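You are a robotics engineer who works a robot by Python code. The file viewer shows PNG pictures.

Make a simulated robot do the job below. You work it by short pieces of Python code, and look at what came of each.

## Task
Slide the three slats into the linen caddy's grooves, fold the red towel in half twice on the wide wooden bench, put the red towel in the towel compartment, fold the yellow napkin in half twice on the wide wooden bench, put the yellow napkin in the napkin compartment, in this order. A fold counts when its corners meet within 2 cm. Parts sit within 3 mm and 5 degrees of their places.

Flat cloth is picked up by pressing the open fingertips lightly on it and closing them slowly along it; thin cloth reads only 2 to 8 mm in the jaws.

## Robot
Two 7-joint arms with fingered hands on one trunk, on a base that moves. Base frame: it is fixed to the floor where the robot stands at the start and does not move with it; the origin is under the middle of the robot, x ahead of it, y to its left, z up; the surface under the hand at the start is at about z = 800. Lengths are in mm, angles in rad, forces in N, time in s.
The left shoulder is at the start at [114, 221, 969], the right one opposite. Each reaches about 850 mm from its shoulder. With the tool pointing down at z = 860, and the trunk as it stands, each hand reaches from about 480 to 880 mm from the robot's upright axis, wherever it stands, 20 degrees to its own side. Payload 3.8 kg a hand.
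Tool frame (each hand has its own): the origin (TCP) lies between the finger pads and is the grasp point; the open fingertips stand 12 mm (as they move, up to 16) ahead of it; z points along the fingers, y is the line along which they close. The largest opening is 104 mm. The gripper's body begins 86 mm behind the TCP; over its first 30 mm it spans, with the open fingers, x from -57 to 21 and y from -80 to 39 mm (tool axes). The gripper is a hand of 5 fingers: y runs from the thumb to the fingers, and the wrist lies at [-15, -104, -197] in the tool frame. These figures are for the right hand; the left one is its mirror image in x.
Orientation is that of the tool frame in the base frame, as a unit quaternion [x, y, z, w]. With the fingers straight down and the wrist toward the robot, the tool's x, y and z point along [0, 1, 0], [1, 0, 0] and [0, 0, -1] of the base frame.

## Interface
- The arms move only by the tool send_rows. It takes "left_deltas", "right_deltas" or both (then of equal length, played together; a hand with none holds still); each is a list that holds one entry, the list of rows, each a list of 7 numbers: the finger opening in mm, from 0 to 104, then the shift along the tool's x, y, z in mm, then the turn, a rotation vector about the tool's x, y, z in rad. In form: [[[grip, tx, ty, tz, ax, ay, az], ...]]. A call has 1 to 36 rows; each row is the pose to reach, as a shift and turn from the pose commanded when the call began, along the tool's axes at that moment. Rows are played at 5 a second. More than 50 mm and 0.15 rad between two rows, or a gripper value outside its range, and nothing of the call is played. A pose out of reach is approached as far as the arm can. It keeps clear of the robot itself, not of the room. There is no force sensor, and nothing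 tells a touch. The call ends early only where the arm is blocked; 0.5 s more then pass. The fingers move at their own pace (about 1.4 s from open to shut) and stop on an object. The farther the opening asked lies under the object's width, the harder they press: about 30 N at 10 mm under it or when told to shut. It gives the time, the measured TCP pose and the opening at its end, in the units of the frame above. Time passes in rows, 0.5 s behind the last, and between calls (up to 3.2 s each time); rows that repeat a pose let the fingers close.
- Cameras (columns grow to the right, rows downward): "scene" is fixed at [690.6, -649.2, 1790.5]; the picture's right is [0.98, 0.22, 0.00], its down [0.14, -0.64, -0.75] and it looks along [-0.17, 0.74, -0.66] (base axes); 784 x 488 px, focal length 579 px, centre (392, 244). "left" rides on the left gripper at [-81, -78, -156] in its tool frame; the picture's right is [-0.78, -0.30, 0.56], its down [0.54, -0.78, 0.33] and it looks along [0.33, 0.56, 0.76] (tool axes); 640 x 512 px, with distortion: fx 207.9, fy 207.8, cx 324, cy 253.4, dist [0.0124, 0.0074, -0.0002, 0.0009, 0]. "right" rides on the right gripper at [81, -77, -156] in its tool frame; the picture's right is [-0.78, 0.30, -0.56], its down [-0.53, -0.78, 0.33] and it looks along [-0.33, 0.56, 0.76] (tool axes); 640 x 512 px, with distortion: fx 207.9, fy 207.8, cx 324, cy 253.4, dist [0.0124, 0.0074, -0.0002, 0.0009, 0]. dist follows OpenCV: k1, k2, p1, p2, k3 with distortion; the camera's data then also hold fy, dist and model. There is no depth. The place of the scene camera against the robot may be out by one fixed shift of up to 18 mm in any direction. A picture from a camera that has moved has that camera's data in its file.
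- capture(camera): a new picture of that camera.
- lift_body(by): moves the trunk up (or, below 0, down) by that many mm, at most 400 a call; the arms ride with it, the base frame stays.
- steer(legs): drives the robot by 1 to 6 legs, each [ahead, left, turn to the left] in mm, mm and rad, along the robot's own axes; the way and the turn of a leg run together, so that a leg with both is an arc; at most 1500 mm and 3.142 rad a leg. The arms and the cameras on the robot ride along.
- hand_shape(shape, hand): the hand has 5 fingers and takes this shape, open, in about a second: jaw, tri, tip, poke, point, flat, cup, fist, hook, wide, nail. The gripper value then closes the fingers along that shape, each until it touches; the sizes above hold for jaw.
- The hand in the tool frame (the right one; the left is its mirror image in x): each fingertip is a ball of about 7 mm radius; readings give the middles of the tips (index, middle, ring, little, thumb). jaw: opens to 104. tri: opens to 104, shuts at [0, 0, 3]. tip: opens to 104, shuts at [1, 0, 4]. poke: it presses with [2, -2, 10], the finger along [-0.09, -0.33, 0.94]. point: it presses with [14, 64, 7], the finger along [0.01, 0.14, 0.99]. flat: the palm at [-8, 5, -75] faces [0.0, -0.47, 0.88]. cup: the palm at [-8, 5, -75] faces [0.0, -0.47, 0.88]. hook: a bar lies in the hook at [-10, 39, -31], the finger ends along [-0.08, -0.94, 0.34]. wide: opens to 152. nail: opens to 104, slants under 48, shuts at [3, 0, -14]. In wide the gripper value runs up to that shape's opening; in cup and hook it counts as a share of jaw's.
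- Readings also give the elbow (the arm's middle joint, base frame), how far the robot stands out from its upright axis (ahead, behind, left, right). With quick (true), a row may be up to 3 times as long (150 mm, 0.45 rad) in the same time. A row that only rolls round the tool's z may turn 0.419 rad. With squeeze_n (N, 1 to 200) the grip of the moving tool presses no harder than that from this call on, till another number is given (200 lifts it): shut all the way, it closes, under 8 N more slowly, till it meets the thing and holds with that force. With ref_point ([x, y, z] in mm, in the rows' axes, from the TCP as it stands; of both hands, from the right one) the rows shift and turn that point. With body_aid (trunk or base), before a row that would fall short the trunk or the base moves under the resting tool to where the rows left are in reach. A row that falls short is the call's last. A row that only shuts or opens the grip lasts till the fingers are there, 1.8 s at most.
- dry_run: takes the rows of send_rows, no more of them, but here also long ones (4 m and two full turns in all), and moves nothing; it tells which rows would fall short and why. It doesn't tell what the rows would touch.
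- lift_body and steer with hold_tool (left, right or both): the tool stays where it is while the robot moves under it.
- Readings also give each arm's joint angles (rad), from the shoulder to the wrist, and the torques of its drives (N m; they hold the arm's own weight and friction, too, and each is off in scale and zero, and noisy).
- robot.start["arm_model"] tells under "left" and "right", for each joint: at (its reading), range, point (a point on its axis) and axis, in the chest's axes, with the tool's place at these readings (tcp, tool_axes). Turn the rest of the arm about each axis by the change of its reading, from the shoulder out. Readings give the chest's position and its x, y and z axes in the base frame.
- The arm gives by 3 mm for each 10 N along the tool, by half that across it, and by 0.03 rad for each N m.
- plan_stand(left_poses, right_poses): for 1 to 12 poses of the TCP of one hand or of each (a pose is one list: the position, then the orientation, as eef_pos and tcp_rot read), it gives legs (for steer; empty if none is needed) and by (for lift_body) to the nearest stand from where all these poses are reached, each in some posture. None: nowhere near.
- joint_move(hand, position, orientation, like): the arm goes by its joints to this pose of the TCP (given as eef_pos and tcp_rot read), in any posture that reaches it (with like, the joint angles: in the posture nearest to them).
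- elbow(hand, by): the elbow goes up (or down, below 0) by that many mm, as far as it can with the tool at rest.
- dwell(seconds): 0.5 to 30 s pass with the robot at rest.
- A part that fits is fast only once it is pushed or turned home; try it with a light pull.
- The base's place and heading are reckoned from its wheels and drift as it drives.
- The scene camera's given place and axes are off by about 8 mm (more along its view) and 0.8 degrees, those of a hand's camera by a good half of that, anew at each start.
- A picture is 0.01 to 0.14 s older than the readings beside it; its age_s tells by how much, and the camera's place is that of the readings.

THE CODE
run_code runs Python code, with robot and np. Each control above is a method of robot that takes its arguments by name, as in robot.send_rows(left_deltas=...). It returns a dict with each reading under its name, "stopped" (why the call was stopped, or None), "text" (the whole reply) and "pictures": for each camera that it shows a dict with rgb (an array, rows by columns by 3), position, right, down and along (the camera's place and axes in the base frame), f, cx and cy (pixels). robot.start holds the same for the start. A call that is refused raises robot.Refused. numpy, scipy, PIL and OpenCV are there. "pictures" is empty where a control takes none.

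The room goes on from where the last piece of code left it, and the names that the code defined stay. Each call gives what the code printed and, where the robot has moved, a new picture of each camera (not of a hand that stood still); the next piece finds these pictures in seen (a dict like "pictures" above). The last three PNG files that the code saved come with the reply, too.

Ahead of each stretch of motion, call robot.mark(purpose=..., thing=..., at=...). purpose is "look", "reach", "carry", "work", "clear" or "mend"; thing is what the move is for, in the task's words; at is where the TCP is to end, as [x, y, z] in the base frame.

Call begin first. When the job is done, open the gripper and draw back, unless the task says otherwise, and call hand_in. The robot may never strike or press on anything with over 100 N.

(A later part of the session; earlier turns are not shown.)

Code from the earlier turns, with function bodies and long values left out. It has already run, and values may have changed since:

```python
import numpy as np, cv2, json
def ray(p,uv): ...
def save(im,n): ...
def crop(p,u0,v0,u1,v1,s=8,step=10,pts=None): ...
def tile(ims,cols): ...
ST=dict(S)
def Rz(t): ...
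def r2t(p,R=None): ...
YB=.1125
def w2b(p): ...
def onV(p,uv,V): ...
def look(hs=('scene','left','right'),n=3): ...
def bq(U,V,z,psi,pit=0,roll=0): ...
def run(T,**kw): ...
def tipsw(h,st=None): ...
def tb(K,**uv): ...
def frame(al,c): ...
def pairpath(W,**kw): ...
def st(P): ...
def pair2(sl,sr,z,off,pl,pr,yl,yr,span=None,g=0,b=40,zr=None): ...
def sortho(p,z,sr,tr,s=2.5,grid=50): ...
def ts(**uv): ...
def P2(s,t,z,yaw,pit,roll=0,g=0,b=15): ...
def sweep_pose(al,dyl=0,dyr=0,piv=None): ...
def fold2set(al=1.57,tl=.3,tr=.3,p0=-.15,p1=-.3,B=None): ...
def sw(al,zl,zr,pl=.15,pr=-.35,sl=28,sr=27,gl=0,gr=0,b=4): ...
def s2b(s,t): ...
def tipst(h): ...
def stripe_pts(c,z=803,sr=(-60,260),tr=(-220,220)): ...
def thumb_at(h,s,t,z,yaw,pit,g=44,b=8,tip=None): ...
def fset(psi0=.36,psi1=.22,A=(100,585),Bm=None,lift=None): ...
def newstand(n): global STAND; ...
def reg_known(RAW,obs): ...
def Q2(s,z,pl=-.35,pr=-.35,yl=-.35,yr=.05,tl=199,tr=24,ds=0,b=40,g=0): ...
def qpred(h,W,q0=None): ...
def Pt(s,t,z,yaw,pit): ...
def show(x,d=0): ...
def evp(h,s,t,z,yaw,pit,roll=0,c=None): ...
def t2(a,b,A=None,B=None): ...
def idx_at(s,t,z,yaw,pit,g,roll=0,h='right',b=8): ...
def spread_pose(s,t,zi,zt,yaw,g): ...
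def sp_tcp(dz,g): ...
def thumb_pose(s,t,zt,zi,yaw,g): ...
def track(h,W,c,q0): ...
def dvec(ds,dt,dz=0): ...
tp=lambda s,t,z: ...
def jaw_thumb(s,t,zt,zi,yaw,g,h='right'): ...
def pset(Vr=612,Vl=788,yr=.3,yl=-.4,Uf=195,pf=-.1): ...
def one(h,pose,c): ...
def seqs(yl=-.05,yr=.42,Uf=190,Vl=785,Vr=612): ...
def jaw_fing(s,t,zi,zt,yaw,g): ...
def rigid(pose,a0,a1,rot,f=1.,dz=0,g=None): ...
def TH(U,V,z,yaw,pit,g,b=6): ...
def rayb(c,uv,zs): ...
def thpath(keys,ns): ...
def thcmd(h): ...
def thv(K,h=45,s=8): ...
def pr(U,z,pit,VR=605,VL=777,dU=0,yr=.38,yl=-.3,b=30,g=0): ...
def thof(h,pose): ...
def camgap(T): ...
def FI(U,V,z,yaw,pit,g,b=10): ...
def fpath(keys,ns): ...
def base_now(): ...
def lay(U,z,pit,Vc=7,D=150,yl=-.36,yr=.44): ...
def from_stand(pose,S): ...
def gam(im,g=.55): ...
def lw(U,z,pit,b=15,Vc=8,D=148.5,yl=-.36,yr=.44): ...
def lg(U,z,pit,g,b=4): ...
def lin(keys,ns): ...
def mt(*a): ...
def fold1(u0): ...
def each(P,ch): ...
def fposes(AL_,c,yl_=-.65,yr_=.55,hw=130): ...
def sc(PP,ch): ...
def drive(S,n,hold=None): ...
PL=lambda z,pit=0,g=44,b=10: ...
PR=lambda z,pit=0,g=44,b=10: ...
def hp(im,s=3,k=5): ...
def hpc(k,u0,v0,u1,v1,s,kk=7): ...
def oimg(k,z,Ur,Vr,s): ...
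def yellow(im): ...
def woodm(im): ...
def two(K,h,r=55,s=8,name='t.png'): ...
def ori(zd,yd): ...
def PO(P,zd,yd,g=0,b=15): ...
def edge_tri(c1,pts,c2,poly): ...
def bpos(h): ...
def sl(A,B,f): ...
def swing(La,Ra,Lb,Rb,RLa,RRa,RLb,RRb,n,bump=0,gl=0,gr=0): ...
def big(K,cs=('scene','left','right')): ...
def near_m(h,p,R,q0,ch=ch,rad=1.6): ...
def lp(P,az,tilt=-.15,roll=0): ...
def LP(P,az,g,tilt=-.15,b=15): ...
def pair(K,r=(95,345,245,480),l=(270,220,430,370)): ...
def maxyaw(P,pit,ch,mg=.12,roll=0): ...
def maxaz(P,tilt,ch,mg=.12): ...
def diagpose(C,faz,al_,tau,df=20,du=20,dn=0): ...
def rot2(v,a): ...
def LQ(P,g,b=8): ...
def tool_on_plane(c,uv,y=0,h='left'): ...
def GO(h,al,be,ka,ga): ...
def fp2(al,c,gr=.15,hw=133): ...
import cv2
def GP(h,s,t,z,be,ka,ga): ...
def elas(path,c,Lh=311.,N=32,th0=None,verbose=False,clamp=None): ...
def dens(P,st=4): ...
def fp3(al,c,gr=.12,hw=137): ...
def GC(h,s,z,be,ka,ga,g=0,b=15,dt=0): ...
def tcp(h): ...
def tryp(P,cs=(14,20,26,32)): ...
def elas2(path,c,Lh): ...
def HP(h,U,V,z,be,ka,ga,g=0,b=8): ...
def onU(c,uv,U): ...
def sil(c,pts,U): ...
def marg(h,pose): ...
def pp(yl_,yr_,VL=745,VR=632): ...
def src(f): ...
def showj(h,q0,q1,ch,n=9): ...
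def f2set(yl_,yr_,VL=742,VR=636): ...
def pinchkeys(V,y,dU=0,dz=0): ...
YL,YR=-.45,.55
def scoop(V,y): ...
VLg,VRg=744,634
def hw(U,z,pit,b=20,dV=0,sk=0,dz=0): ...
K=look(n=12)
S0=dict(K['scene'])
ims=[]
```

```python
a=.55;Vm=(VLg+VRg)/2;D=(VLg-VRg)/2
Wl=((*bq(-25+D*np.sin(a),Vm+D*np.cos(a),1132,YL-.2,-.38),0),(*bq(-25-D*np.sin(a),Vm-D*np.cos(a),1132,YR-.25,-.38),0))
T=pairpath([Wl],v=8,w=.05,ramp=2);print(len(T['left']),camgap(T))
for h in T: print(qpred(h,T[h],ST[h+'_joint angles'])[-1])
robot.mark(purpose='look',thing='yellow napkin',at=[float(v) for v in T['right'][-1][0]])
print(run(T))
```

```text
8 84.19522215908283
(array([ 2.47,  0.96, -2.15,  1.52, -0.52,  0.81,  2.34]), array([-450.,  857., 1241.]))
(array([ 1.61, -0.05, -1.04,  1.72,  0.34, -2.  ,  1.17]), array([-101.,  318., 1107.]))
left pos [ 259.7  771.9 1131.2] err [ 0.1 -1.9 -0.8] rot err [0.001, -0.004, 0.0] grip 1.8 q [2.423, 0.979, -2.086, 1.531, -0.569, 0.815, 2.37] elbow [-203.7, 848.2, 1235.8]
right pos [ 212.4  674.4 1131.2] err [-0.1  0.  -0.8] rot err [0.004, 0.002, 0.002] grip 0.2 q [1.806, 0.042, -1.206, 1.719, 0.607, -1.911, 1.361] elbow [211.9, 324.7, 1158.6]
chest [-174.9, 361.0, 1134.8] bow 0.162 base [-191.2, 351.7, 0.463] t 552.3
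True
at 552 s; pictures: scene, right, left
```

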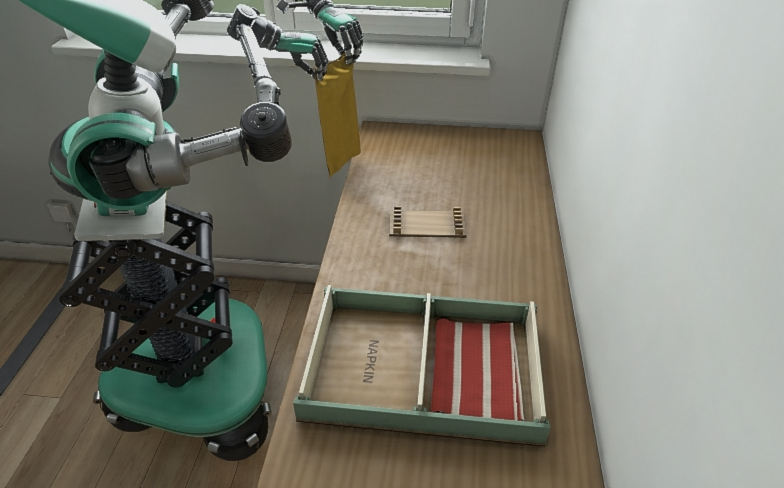

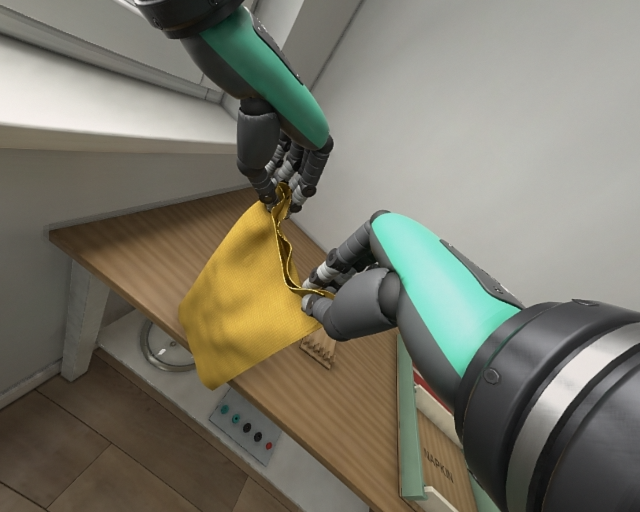

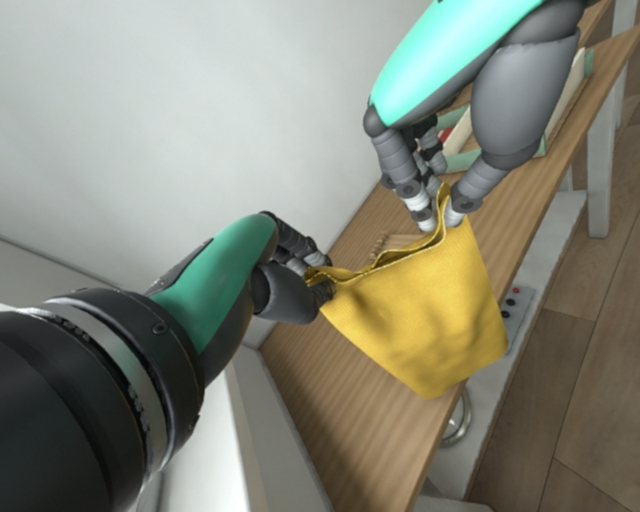

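```python
K=look(n=12)
save(gam(crop(K['scene'],305,50,385,190,s=7,step=10),.7),'a.png');save(gam(crop(K['scene'],318,140,372,186,s=20,step=5),.6),'b.png')
save(tile([crop(K['right'],120,160,350,420,s=3,step=20),crop(K['left'],290,160,520,420,s=3,step=20)],2),'c.png')
```

```text
at 553 s; pictures: a.png, b.png, c.png
```

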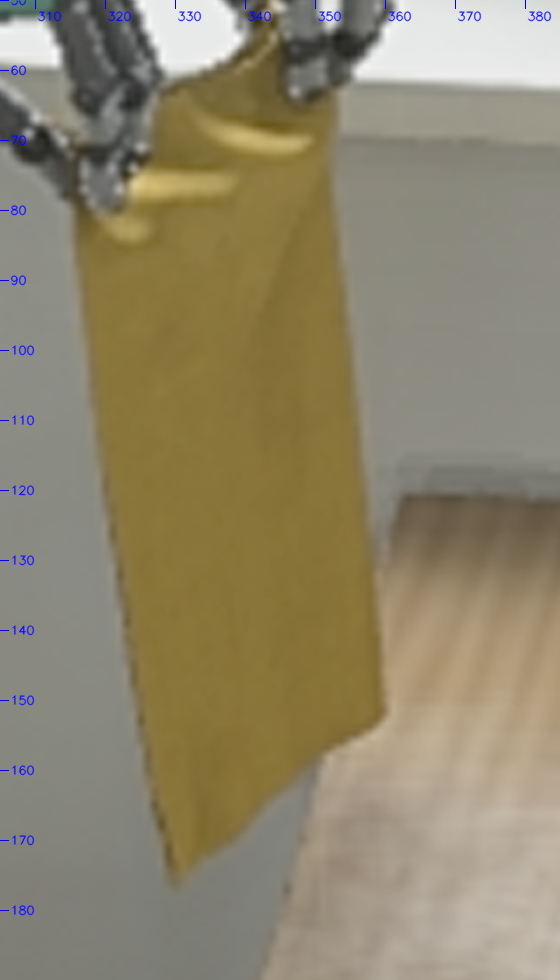

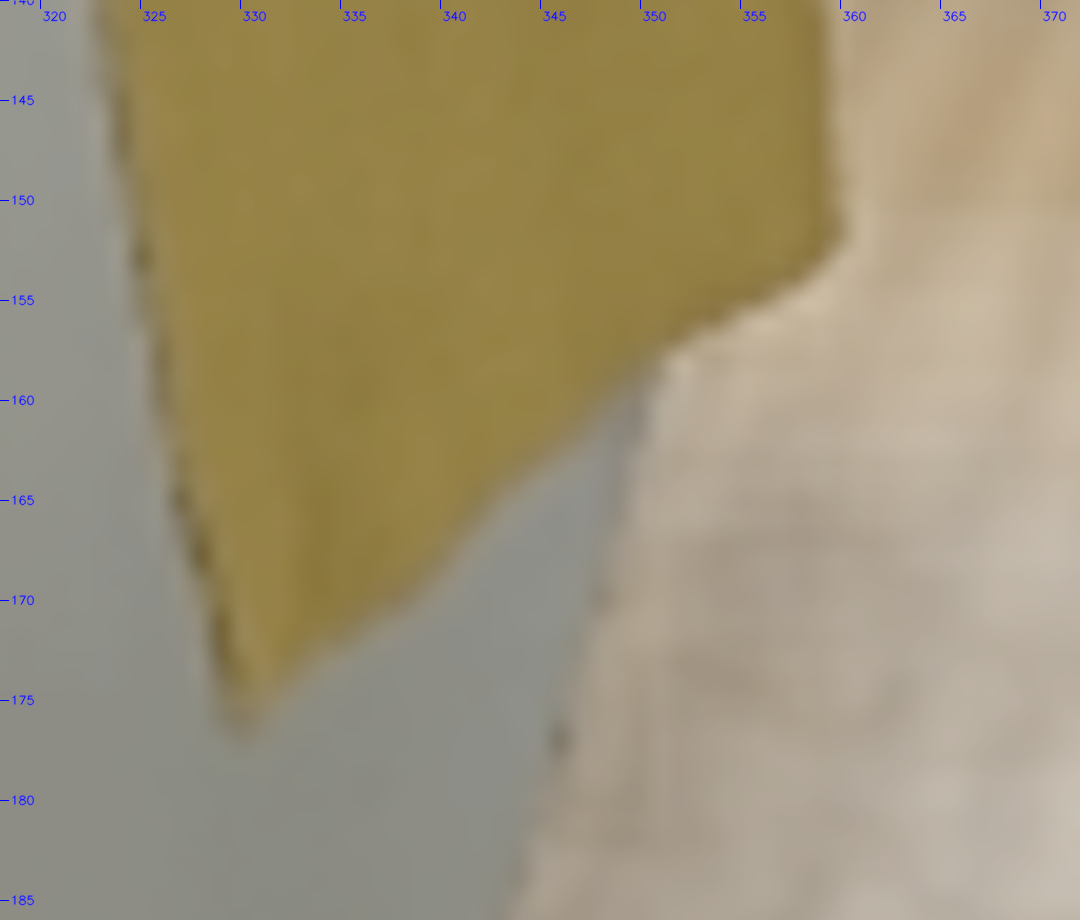

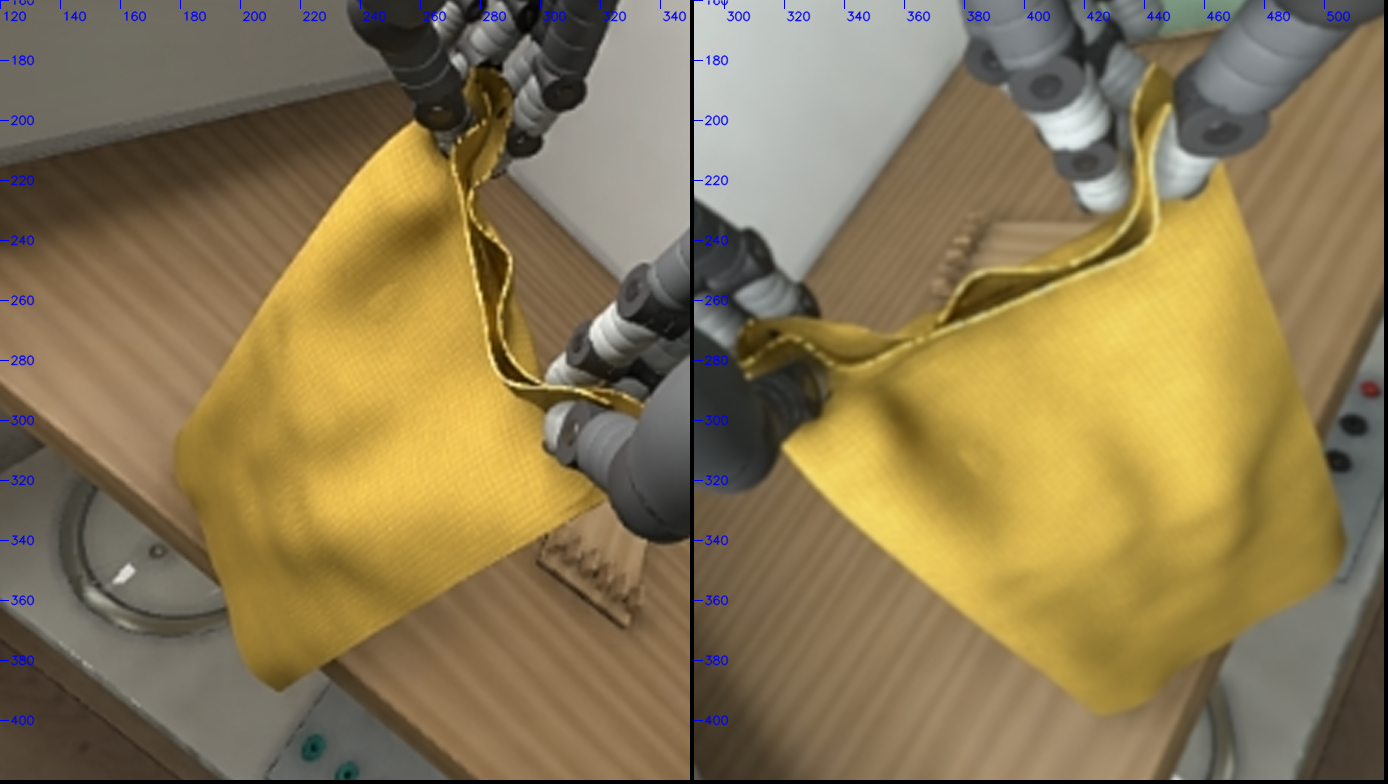

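```python
T=pairpath([hw(-42,1130,-.38,12),hw(-44,1104,-.38,12),hw(72,1102,-.35,30),hw(106,1078,-.35,20),hw(126,1045,-.36)],v=17,w=.05,ramp=2.5)
print(len(T['left']),camgap(T))
for h in T:
    for q,e in qpred(h,T[h],ST[h+'_joint angles'])[::4]: print(h,q,e)
robot.mark(purpose='work',thing='yellow napkin',at=[float(v) for v in T['right'][-1][0]])
print(run(T))
```

```text
20 84.78272900724858
left [ 2.48  0.97 -2.16  1.53 -0.52  0.8   2.35] [-453.  857. 1242.]
left [ 2.74  1.05 -2.4   1.74 -0.62  0.67  2.53] [-499.  858. 1254.]
left [ 2.64  1.05 -2.35  1.76 -0.74  0.59  2.64] [-488.  862. 1244.]
left [ 2.32  0.89 -2.05  1.47 -0.8   0.66  2.64] [-418.  852. 1231.]
left [ 2.06  0.74 -1.83  1.22 -0.88  0.7   2.59] [-362.  835. 1196.]
right [ 1.79  0.05 -1.2   1.73  0.6  -1.91  1.35] [ -91.  293. 1157.]
right [ 1.76  0.16 -1.17  1.82  0.65 -1.75  1.23] [ -78.  260. 1148.]
right [ 1.69  0.24 -1.18  1.82  0.63 -1.61  1.15] [ -72.  238. 1126.]
right [ 1.64  0.25 -1.12  1.64  0.62 -1.49  0.98] [ -71.  234. 1115.]
right [ 1.57  0.25 -1.1   1.49  0.58 -1.34  0.88] [ -73.  233. 1095.]
left pos [ 380.3  792.9 1044.8] err [ 0.  -2.1 -0.2] rot err [0.004, 0.0, -0.002] grip 1.8 q [2.082, 0.675, -1.967, 1.168, -0.705, 0.623, 2.468] elbow [-101.4, 826.4, 1199.2]
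right pos [ 393.   685.6 1045.9] err [ 0.9 -0.1  0.9] rot err [-0.004, 0.004, 0.002] grip 0.2 q [1.667, 0.309, -1.292, 1.452, 0.668, -1.203, 0.977] elbow [246.5, 253.8, 1115.7]
chest [-174.2, 361.3, 1134.1] bow 0.164 base [-191.2, 351.7, 0.463] t 557.6
True
at 558 s; pictures: scene, right, left
```

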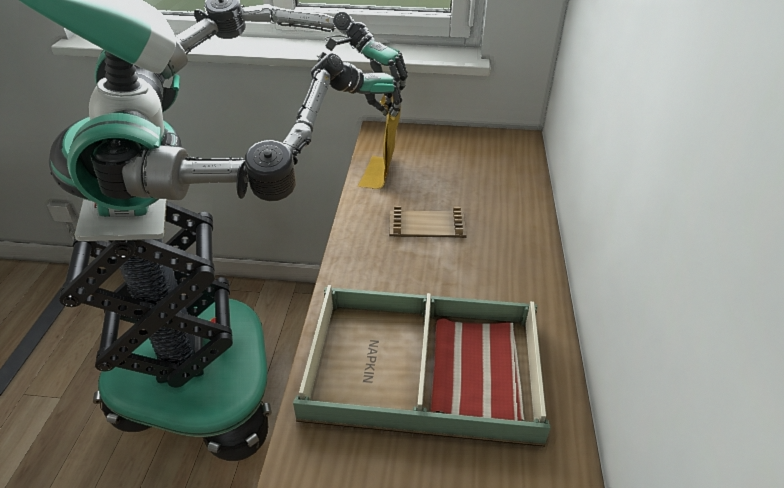

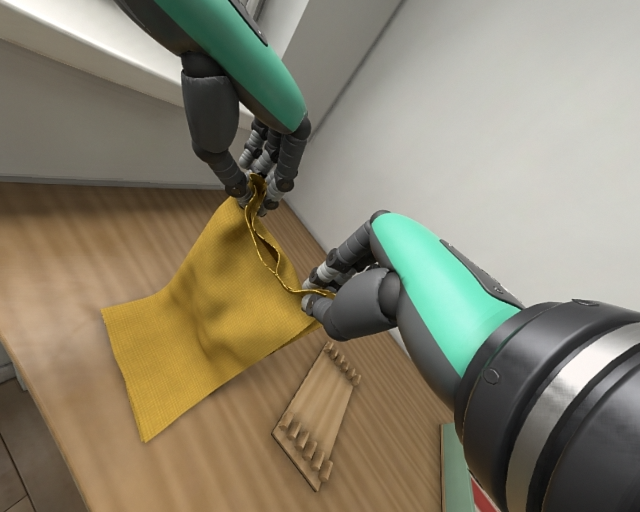

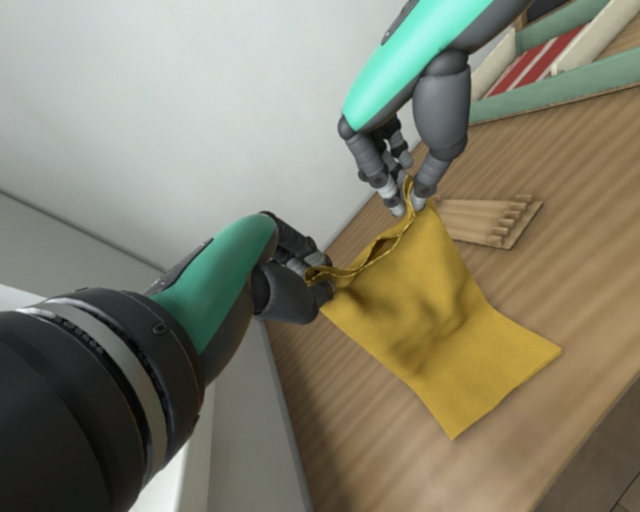

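```python
K=look(n=8)
save(gam(crop(K['scene'],325,70,425,200,s=8,step=10),.7),'a.png');save(crop(K['right'],60,160,350,450,s=4,step=20),'b.png');save(crop(K['left'],290,160,580,450,s=4,step=20),'c.png');print(tcp('left'),tcp('right'))
```

```text
[ 125.8  741.9 1044.8] [ 126.9  633.8 1045.9]
at 558 s; pictures: a.png, b.png, c.png
```

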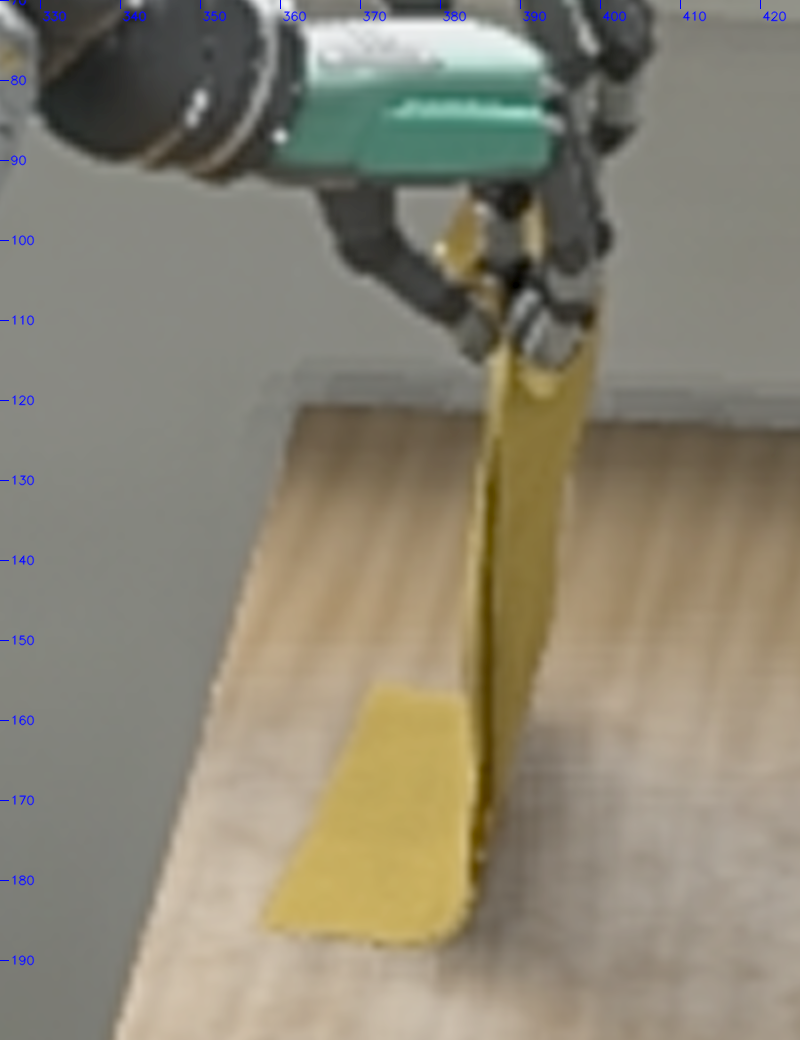

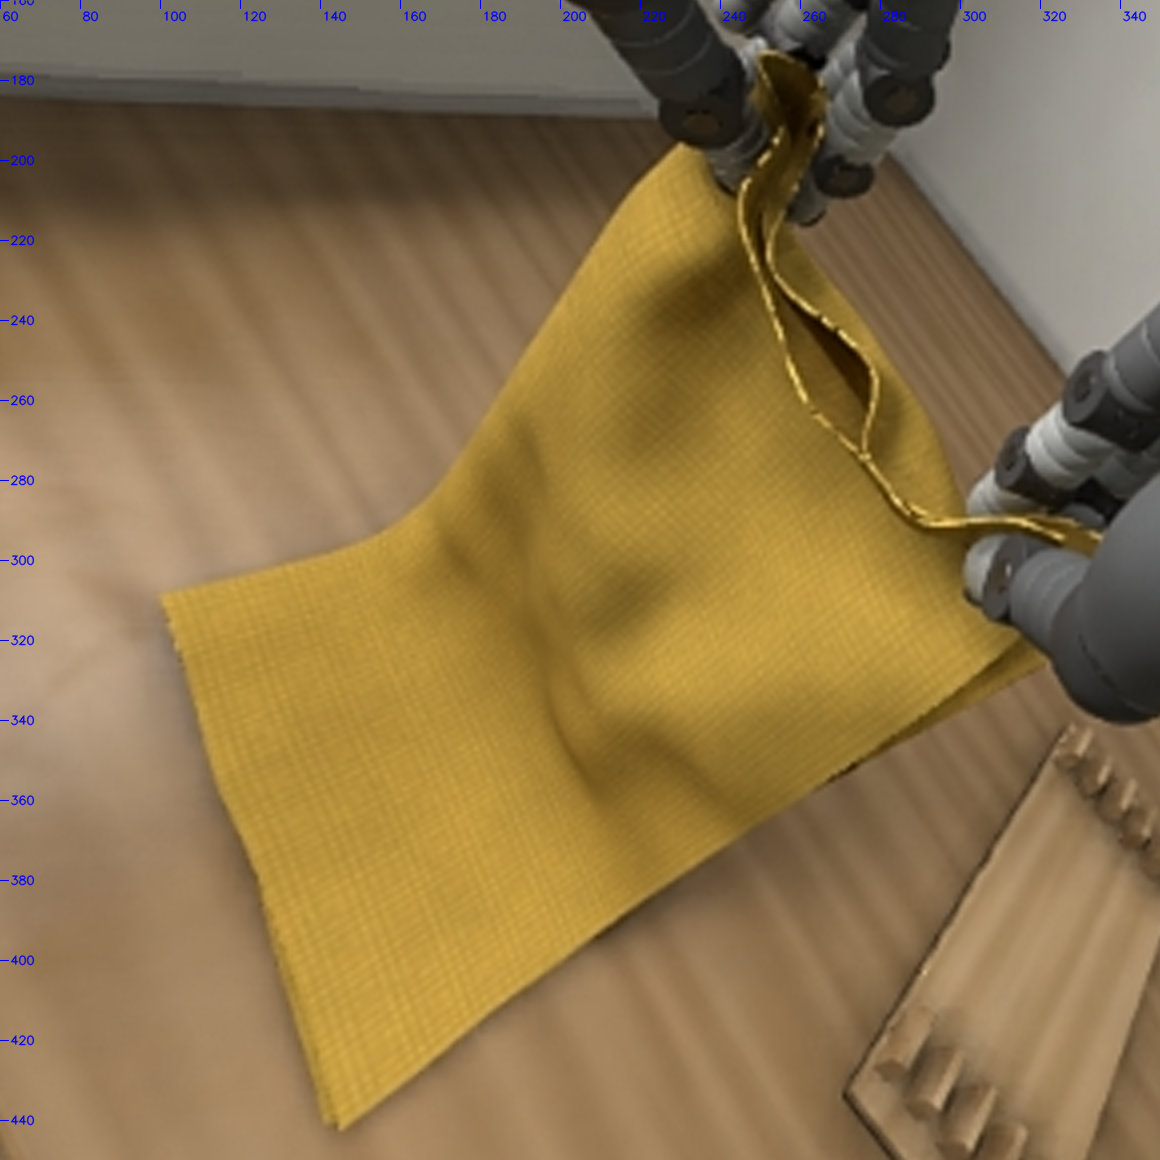

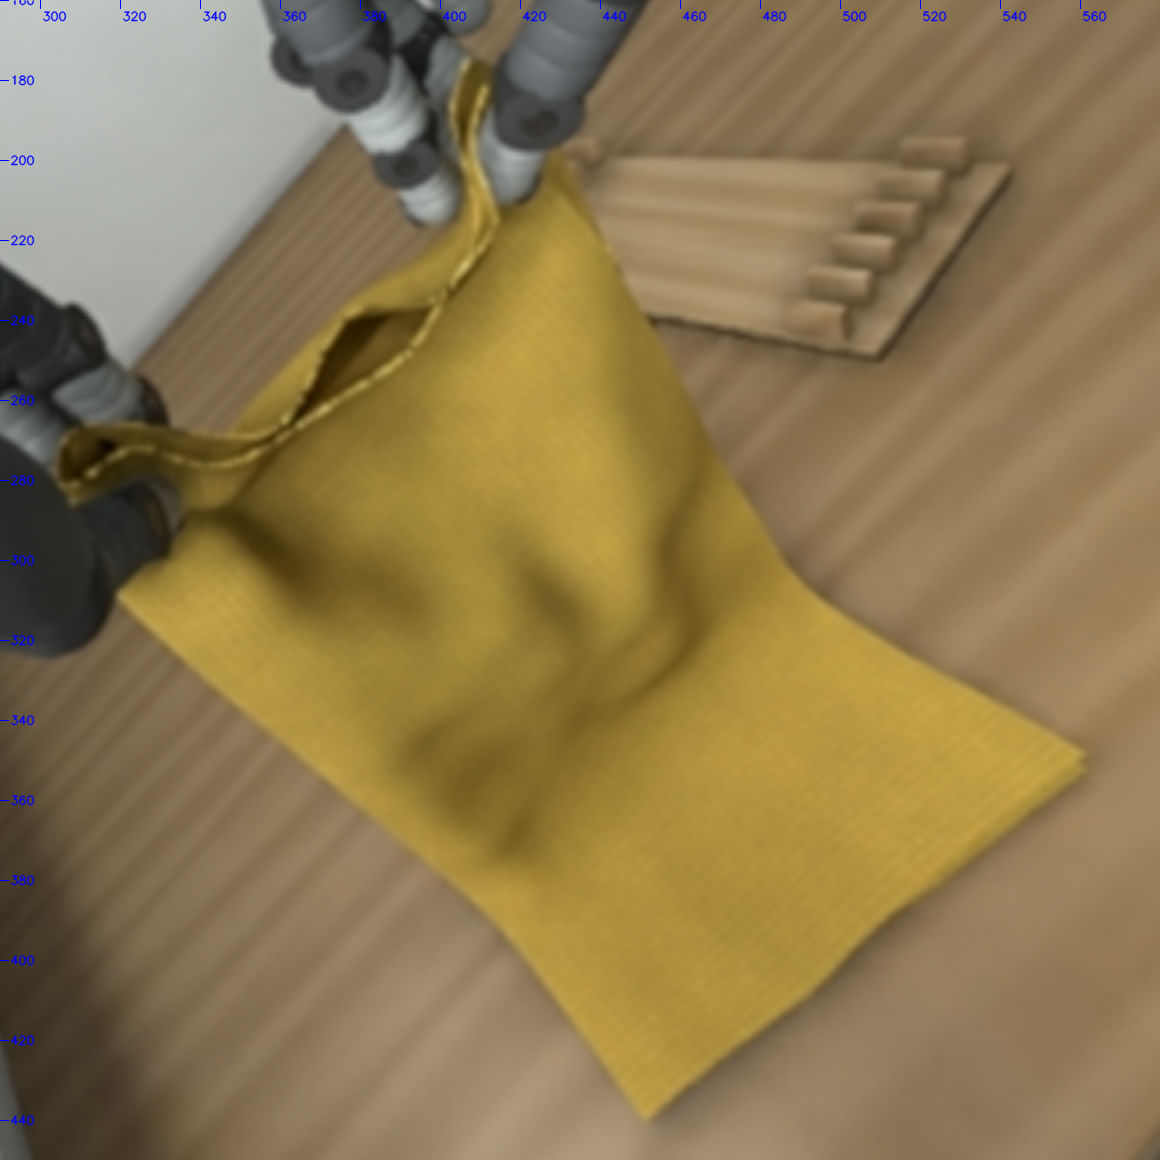

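```python
print('upper far corner',tb(K,left=(561.3,348.3),right=(144.7,442.7),scene=(357.5,186)))
print('lower far corner',tb(K,left=(561.3,351.7),right=(141,441.5)),rayb('left',(561.3,351.7),[801]),rayb('right',(141,441.5),[801]))
print('crest end',tb(K,left=(451.7,440),right=(100,308.5),scene=(372,155.3)))
for uv in [(104,323),(110,342),(117,362),(124,380),(131,405),(137,428)]: print(rayb('right',uv,[803]))
print('held bottom',tb(K,left=(411.7,181),right=(326,294.3)),[onU('left',(408,174.5),u) for u in (110,120,130)])
polyL=[(561.3,348.3),(530,331),(505,317),(492,308),(484,297),(474,281),(462,260),(448,233),(437,212),(429,200)]
edge_tri('right',[(160,430.5),(180,415),(200,400),(220,386),(240,372),(260,358),(280,344.5),(300,329),(312,319)],'left',polyL)
for uv in [(365,187),(372,188),(378,188),(382,186),(383.5,182),(383.3,170),(383,155),(384,135),(386,115)]: print(uv,w2b(onV(K['scene'],uv,0)) if False else [round(x) for x in (lambda o,v:(o+v*(622-o[1])/v[1]))(w2b(K['scene']['position']),Rz(-YB)@ray(K['scene'],uv)[0])])
```

```text
upper far corner (array([ 37. , 622. , 801.8]), [[2.1, 0.8], [2.1, -2.4], [-0.2, 0.1]])
lower far corner (array([ 35.3, 625.2, 800. ]), [[2.5, 1.1], [2.1, -2.0]]) [[37.0, 626.0, 801.0]] [[33.0, 625.0, 801.0]]
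crest end (array([ 57.8, 787.1, 802.8]), [[1.3, 1.2], [1.1, -0.5], [0.1, -0.1]])
[[53.0, 767.0, 803.0]]
[[49.0, 741.0, 803.0]]
[[46.0, 715.0, 803.0]]
[[44.0, 692.0, 803.0]]
[[39.0, 663.0, 803.0]]
[[35.0, 639.0, 803.0]]
held bottom (array([ 111.7,  627.2, 1061.4]), [[0.9, 0.6], [0.9, -0.8]]) [array([ 110. ,  629. , 1070.8]), array([ 120. ,  621.7, 1064.1]), array([ 130. ,  614.5, 1057.3])]
(160, 430.5) [549.6 341.8] (array([ 48.9, 620.7, 798.6]), [[-0.1, 0.1], [-0.1, -0.1]])
(180, 415) [527.9 329.8] (array([ 69.3, 619.2, 798.4]), [[0.1, -0.1], [0.1, 0.1]])
(200, 400) [507.1 318.2] (array([ 93.2, 616.9, 796.4]), [[-0.0, 0.0], [-0.0, -0.0]])
(220, 386) [488.6 303.3] (array([114.3, 614.2, 813. ]), [[0.0, -0.0], [0.0, 0.0]])
(240, 372) [474.8 282.4] (array([119.2, 613.8, 868.1]), [[0.0, -0.0], [0.0, 0.0]])
(260, 358) [462.2 260.4] (array([120.6, 613.9, 920.1]), [[-0.0, 0.0], [-0.0, -0.0]])
(280, 344.5) [450.4 237.6] (array([120.1, 613.9, 965.4]), [[0.1, -0.1], [0.1, 0.0]])
(300, 329) [438.3 214.5] (array([ 117.8,  615.6, 1006.1]), [[-0.0, 0.0], [-0.0, -0.0]])
(312, 319) [429.9 201.4] (array([ 118. ,  616.8, 1026. ]), [[-0.0, 0.0], [-0.0, -0.0]])
(365, 187) [59, 622, 800]
(372, 188) [80, 622, 798]
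(378, 188) [97, 622, 800]
(382, 186) [109, 622, 808]
(383.5, 182) [113, 622, 822]
(383.3, 170) [113, 622, 863]
(383, 155) [112, 622, 912]
(384, 135) [116, 622, 975]
(386, 115) [121, 622, 1035]
at 558 s; pictures: none, as the robot has not moved
```

```python
for c in (14,18,22,26):
    o=elas(dens([(60,285),(90,245)],8),c,315,N=40);X,Z=o[-1][:2]
    print(c,[(int(z),round(float(np.interp(z,Z[Z>.5],X[Z>.5])))) for z in (8,22,63,112,175)])
pth=[(90,245),(132,202),(146,168),(136,132),(108,96),(78,66),(58,48),(40,32),(28,20)]
for c in (16,22):
    P_=dens(pth,6);o=elas(P_,c,315,N=40)
    print(c,len(o),len(P_),[(tuple(np.round(P_[i]).astype(int).tolist()),round(o[i][0].max())) for i in range(0,len(o),5)],o[-1][2],round(o[-1][0].max()))
```

```text
14 [(8, 73), (22, 80), (63, 85), (112, 87), (175, 89)]
18 [(8, 73), (22, 81), (63, 87), (112, 88), (175, 89)]
22 [(8, 72), (22, 82), (63, 89), (112, 89), (175, 90)]
26 [(8, 71), (22, 82), (63, 90), (112, 91), (175, 90)]
16 30 46 [((94, 241), 94), ((115, 219), 115), ((134, 196), 134), ((146, 168), 156), ((138, 138), 175), ((120, 111), 181)] 21.23428051529153 163
22 34 46 [((94, 241), 94), ((115, 219), 115), ((134, 196), 136), ((146, 168), 159), ((138, 138), 178), ((120, 111), 185), ((99, 87), 183)] 30.551444438533323 166
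at 558 s; pictures: none, as the robot has not moved
```

```python
O2=np.array([36,623.]);RO=-.12;TRg,TLg=21,131
def fw(s,h,pit,b=15,f=1.,ds=(0,0),dt=0):
    e=np.array([np.cos(RO),np.sin(RO)]);t=np.array([-e[1],e[0]]);o=[]
    for tt,y,d,V0 in ((TLg,YL,ds[0],VLg),(TRg,YR,ds[1],VRg)):
        p=O2+e*(s+d)+t*(tt+dt);p0=np.array([O2[0]+s,V0]);p=p0+(p-p0)*f
        o.append((*bq(p[0],p[1],800+h,y+RO*f,pit),0,b))
    return tuple(o)
T=pairpath([fw(130,203,-.38,f=.7),fw(144,168,-.42),fw(135,132,-.47),fw(108,97,-.52),fw(79,68,-.57),fw(60,52,-.6)],v=15,w=.05,ramp=2.5)
print(len(T['left']),camgap(T))
for h in T:
    for q,e in qpred(h,T[h],ST[h+'_joint angles'])[::4]: print(h,q,e)
print(run(T))
```

```text
20 89.74254696511032
left [ 2.07  0.66 -1.96  1.14 -0.69  0.63  2.45] [-345.  824. 1198.]
left [ 1.85  0.5  -1.73  0.81 -0.7   0.76  2.25] [-299.  793. 1153.]
left [ 1.66  0.31 -1.47  0.46 -0.74  0.87  1.99] [-264.  749. 1110.]
left [ 1.54  0.49 -1.49  0.74 -0.62  0.71  1.89] [-300.  790. 1078.]
left [ 1.42  0.66 -1.47  0.98 -0.47  0.59  1.71] [-343.  822. 1054.]
right [ 1.65  0.31 -1.27  1.45  0.64 -1.21  0.97] [ -68.  220. 1111.]
right [ 1.59  0.28 -1.28  1.36  0.55 -1.15  1.  ] [ -71.  227. 1094.]
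right [ 1.5   0.28 -1.33  1.32  0.39 -1.07  1.12] [ -75.  227. 1068.]
right [ 1.43  0.31 -1.44  1.41  0.19 -1.06  1.33] [ -79.  217. 1046.]
right [ 1.39  0.31 -1.58  1.49  0.02 -1.11  1.55] [ -84.  216. 1032.]
left pos [365.4 795.7 851. ] err [ 0.   0.4 -1. ] rot err [0.003, 0.005, 0.007] grip 1.0 q [1.367, 0.728, -1.47, 1.065, -0.387, 0.553, 1.616] elbow [-114.5, 827.0, 1041.6]
right pos [362.7 684.4 852.3] err [-1.4 -0.9  0.3] rot err [-0.002, 0.004, -0.002] grip 0.2 q [1.295, 0.295, -1.539, 1.524, -0.108, -1.157, 1.555] elbow [218.6, 247.6, 1004.8]
chest [-174.5, 361.4, 1134.4] bow 0.163 base [-191.2, 351.7, 0.463] t 562.2
True
at 562 s; pictures: scene, right, left
```

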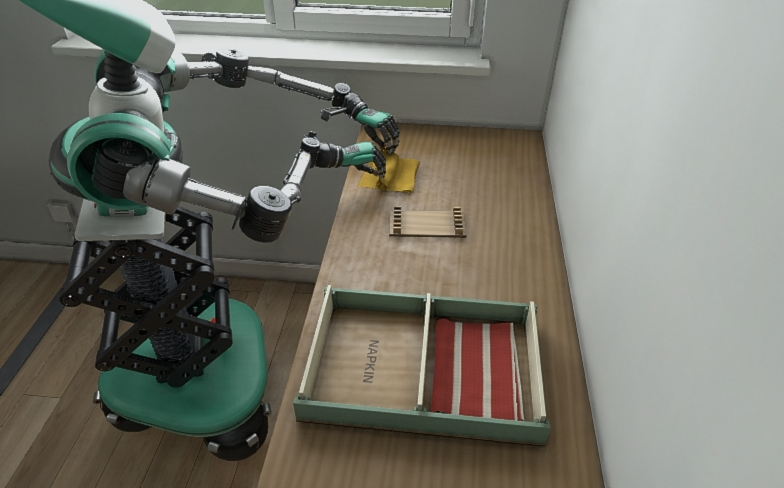

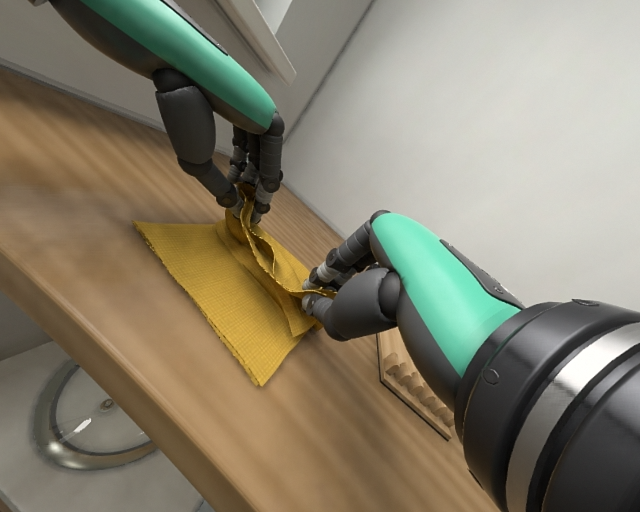

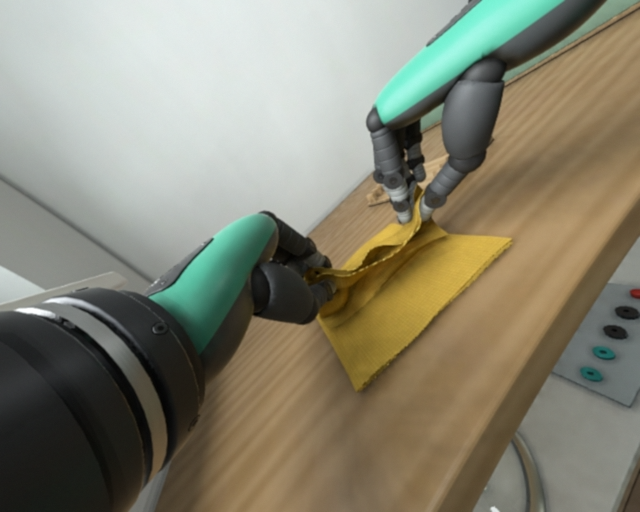

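```python
K=look(n=8)
save(gam(crop(K['scene'],335,120,435,200,s=10,step=10),.8),'a.png');save(crop(K['right'],150,160,370,400,s=5,step=20),'b.png');save(crop(K['left'],280,160,500,400,s=5,step=20),'c.png');print(tcp('left'),tcp('right'))
```

```text
[111.3 746.3 851. ] [ 96.6 635.9 852.3]
at 562 s; pictures: a.png, b.png, c.png
```

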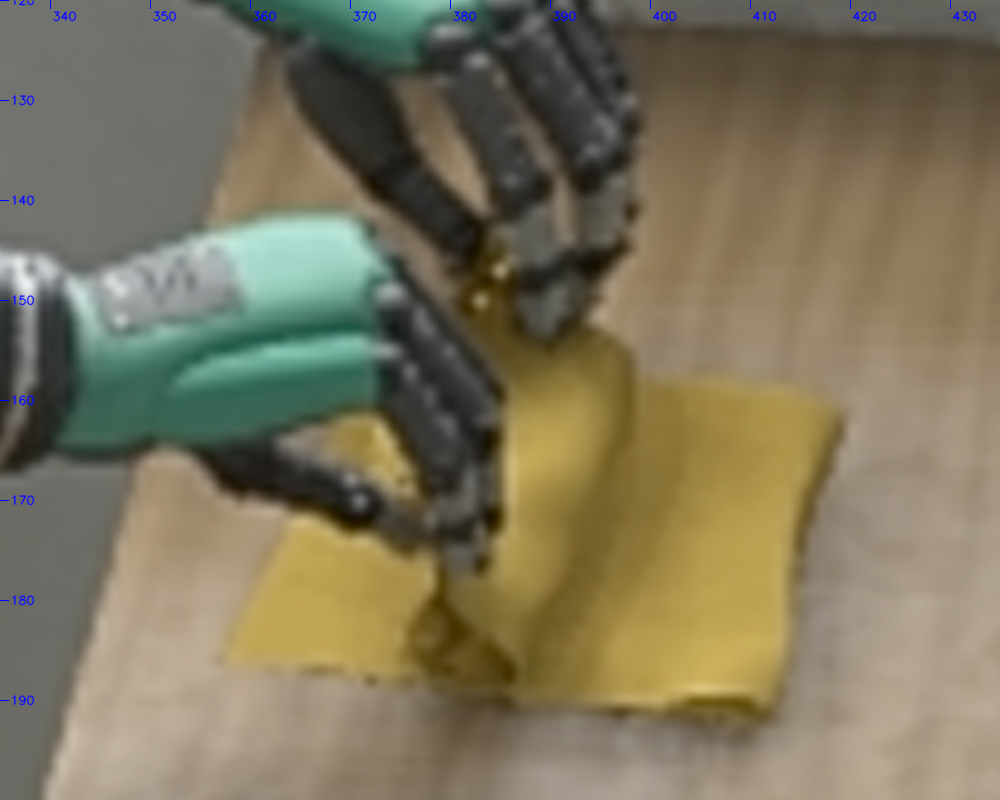

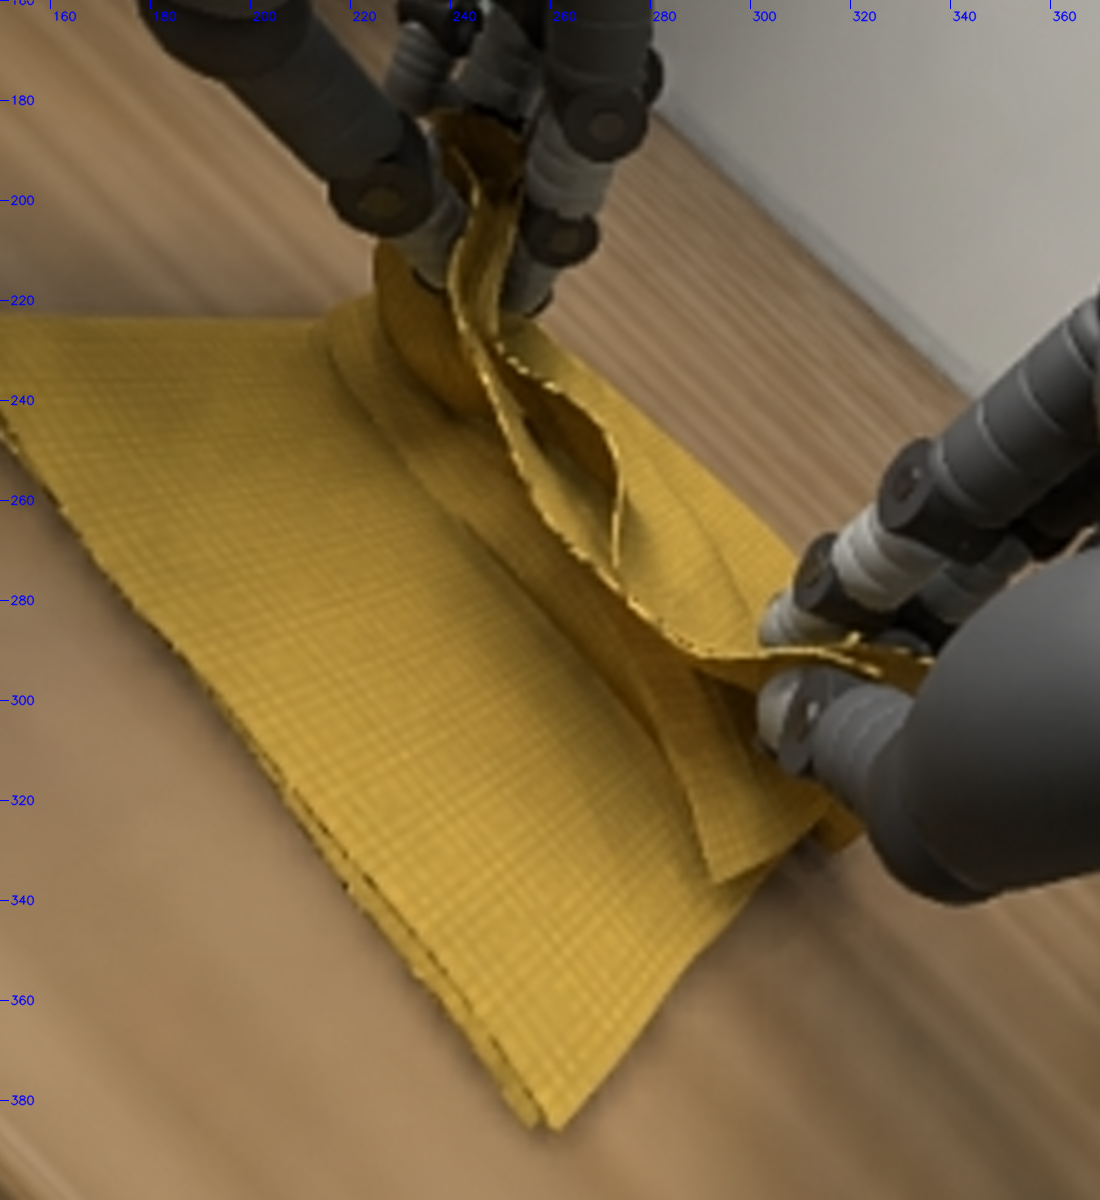

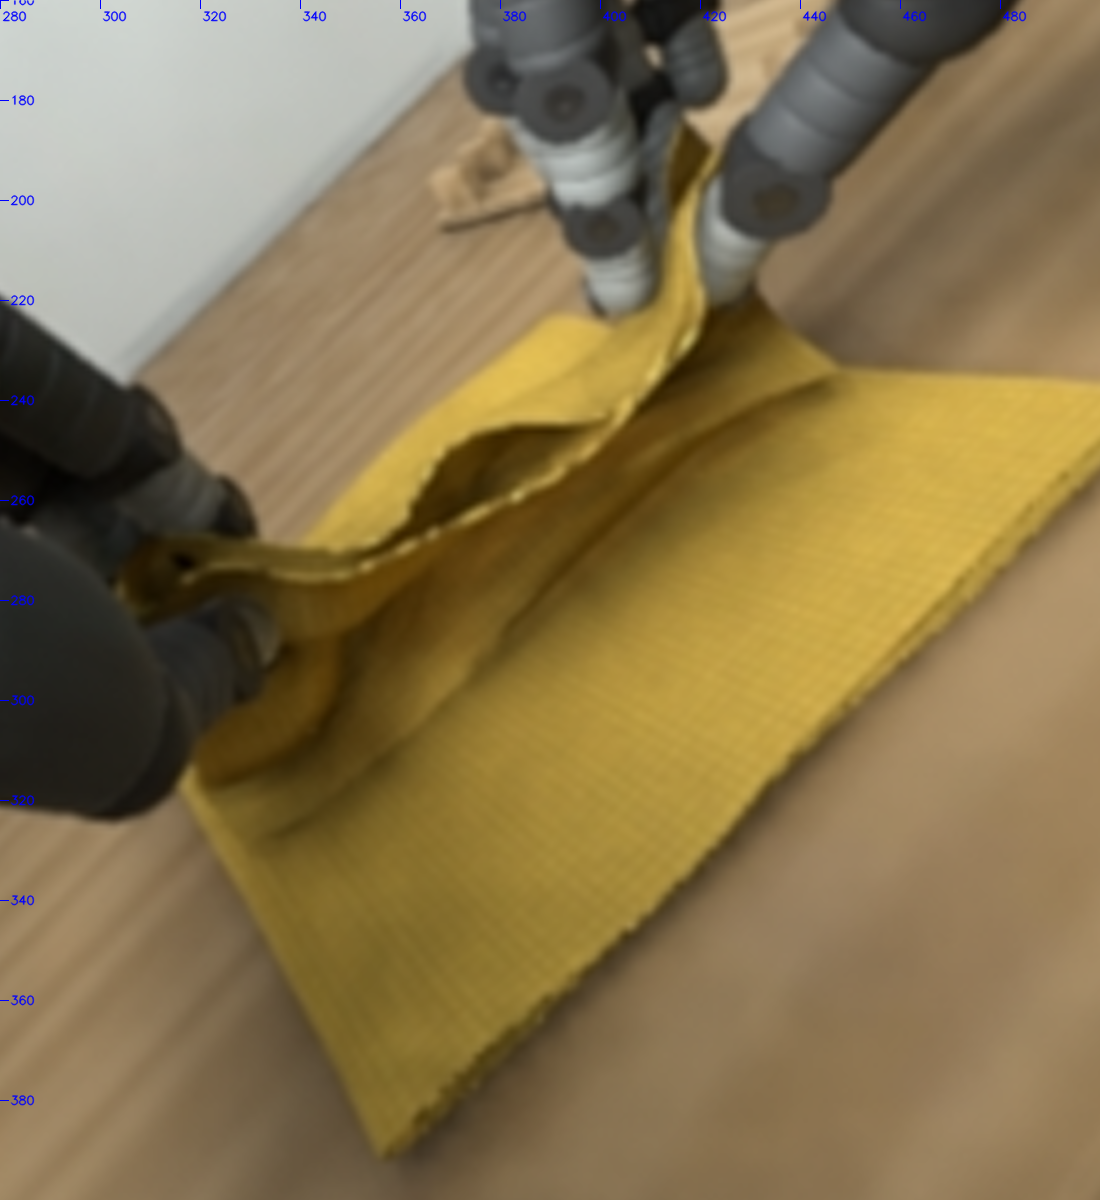

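```python
def st_(P): 
    e=np.array([np.cos(RO),np.sin(RO)]);t=np.array([-e[1],e[0]]);d=np.array(P[:2])-O2;return np.round([d@e,d@t,P[2]-800],1)
print('upper far',st_(tb(K,left=(513,239.5),right=(261.7,386))[0]),'lower far',st_(rayb('right',(256.5,386),[801])[0]),st_(rayb('right',(261.7,386),[804])[0]))
print('crest end',st_(tb(K,left=(357.5,392),right=(133.5,222.3))[0]))
for uv in [(412.6,189.5),(413.8,180),(416,168),(419.6,161.5)]: print('crest',st_(rayb('scene',uv,[807])[0]))
print('held bottom',st_(tb(K,left=(422.5,190),right=(326,294.3))[0]),'top',[st_(onU('left',(416.5,183.5),u)) for u in (80,90,100)])
print('held crest',tb(K,left=(304,280),right=(237,183)),st_(tb(K,left=(304,280),right=(237,183))[0]))
print('tcp',st_(tcp('left')),st_(tcp('right')))
for h in ('left','right'): print([st_(w2b(r2t(t))) for t in tipsw(h)])
print('S fold',st_(tb(K,left=(448,234),right=(293.5,336.5))[0]),st_(tb(K,left=(331,329),right=(213,226))[0]))
```

```text
upper far [ 2.3 -0.8 -1.5] lower far [-3.2  1.6  1. ] [-3.  -0.4  4. ]
crest end [  3.5 165.6   1.1]
crest [160.7  12.3   7. ]
crest [155.1  59.    7. ]
crest [148.5 121.7   7. ]
crest [153.1 158.5   7. ]
held bottom [42.6 12.8 63.2] top [array([42.5, 14.7, 72.3]), array([53.6,  6.9, 67.8]), array([64.6, -1. , 63.3])]
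held crest (array([100.8, 756.1, 874.5]), [[1.8, 1.7], [1.5, -1.6]]) [ 48.4 139.9  74.5]
tcp [ 60.  131.4  51. ] [58.6 20.1 52.3]
[array([ 62.8, 116.7,  53. ]), array([ 67.5, 135.2,  52.9]), array([ 68.6, 152.9,  52.4]), array([ 71.1, 167.6,  63.6]), array([ 54.3, 126.3,  52.2])]
[array([53.6, 24.2, 50. ]), array([60.6,  8.4, 48.7]), array([69. , -8.1, 52.4]), array([ 71.6, -21.9,  63.4]), array([46.7, 13.5, 44.6])]
S fold [51.1  7.5  5.8] [ 72.5 157.7   6.4]
at 562 s; pictures: none, as the robot has not moved
```

```python
def fw2(s,h,pit,dy=0,b=15,ds=(0,0),dt=0,g=0):
    e=np.array([np.cos(RO),np.sin(RO)]);t=np.array([-e[1],e[0]]);o=[]
    for tt,y,d in ((TLg,YL,ds[0]),(TRg,YR,ds[1])):
        p=O2+e*(s+d)+t*(tt+dt);o.append((*bq(p[0],p[1],800+h,y+RO+dy,pit),g,b))
    return tuple(o)
for pit,dy in ((-.55,.12),(-.65,.15),(-.65,.25),(-.7,.2)):
    W=[fw2(100,108,-.58,dy*.5),fw2(150,163,pit,dy),fw2(176,150,pit,dy),fw2(161,135,pit,dy),fw2(135,120,pit,dy*.8),fw2(105,96,-.6,dy*.4),fw2(75,68,-.6),fw2(52,47,-.6)]
    T=pairpath(W,v=16,w=.05,ramp=2.5)
    try: print(pit,dy,len(T['left']),round(camgap(T)),[min(q[3] for q,e in qpred(h,T[h],ST[h+'_joint angles'])) for h in T])
    except Exception as ex: print(pit,dy,'unreach')
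```

```text
-0.55 0.12 23 109 [np.float64(0.44), np.float64(1.28)]
-0.65 0.15 23 112 [np.float64(0.61), np.float64(1.33)]
-0.65 0.25 23 112 [np.float64(0.8), np.float64(1.32)]
-0.7 0.2 23 112 [np.float64(0.74), np.float64(1.34)]
at 562 s; pictures: none, as the robot has not moved
```

```python
def fw2(s,h,pit,k=0,b=15,ds=(0,0),dt=0,g=0):
    e=np.array([np.cos(RO),np.sin(RO)]);t=np.array([-e[1],e[0]]);o=[]
    for tt,y,d in ((TLg,YL+.2*k,ds[0]),(TRg,YR+.07*k,ds[1])):
        p=O2+e*(s+d)+t*(tt+dt);o.append((*bq(p[0],p[1],800+h,y+RO,pit),g,b))
    return tuple(o)
W=[fw2(95,112,-.6,.5),fw2(150,166,-.65,1),fw2(177,152,-.65,1,b=10),fw2(161,136,-.65,1),fw2(133,121,-.63,.8),fw2(102,97,-.62,.5),fw2(72,70,-.62,.4),fw2(48,47,-.62,.4,ds=(1.5,0))]
T=pairpath(W,v=15,w=.05,ramp=2.5);print(len(T['left']),camgap(T),[min(q[3] for q,e in qpred(h,T[h],ST[h+'_joint angles'])) for h in T])
robot.mark(purpose='mend',thing='yellow napkin',at=[float(v) for v in T['right'][-1][0]])
print(run(T))
```

```text
25 94.63211112474418 [np.float64(0.71), np.float64(1.32)]
left pos [354.2 794.  846.1] err [-0.7 -1.4 -0.9] rot err [0.002, -0.001, 0.003] grip 0.9 q [1.302, 0.805, -1.428, 1.211, -0.382, 0.41, 1.607] elbow [-140.1, 837.2, 1037.9]
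right pos [351.8 684.2 847.4] err [-0.3 -1.2  0.4] rot err [-0.005, 0.002, 0.002] grip 0.2 q [1.272, 0.309, -1.548, 1.557, -0.157, -1.148, 1.566] elbow [214.6, 237.0, 998.9]
chest [-174.4, 361.3, 1134.3] bow 0.163 base [-191.2, 351.7, 0.463] t 567.7
True
at 568 s; pictures: scene, right, left
```

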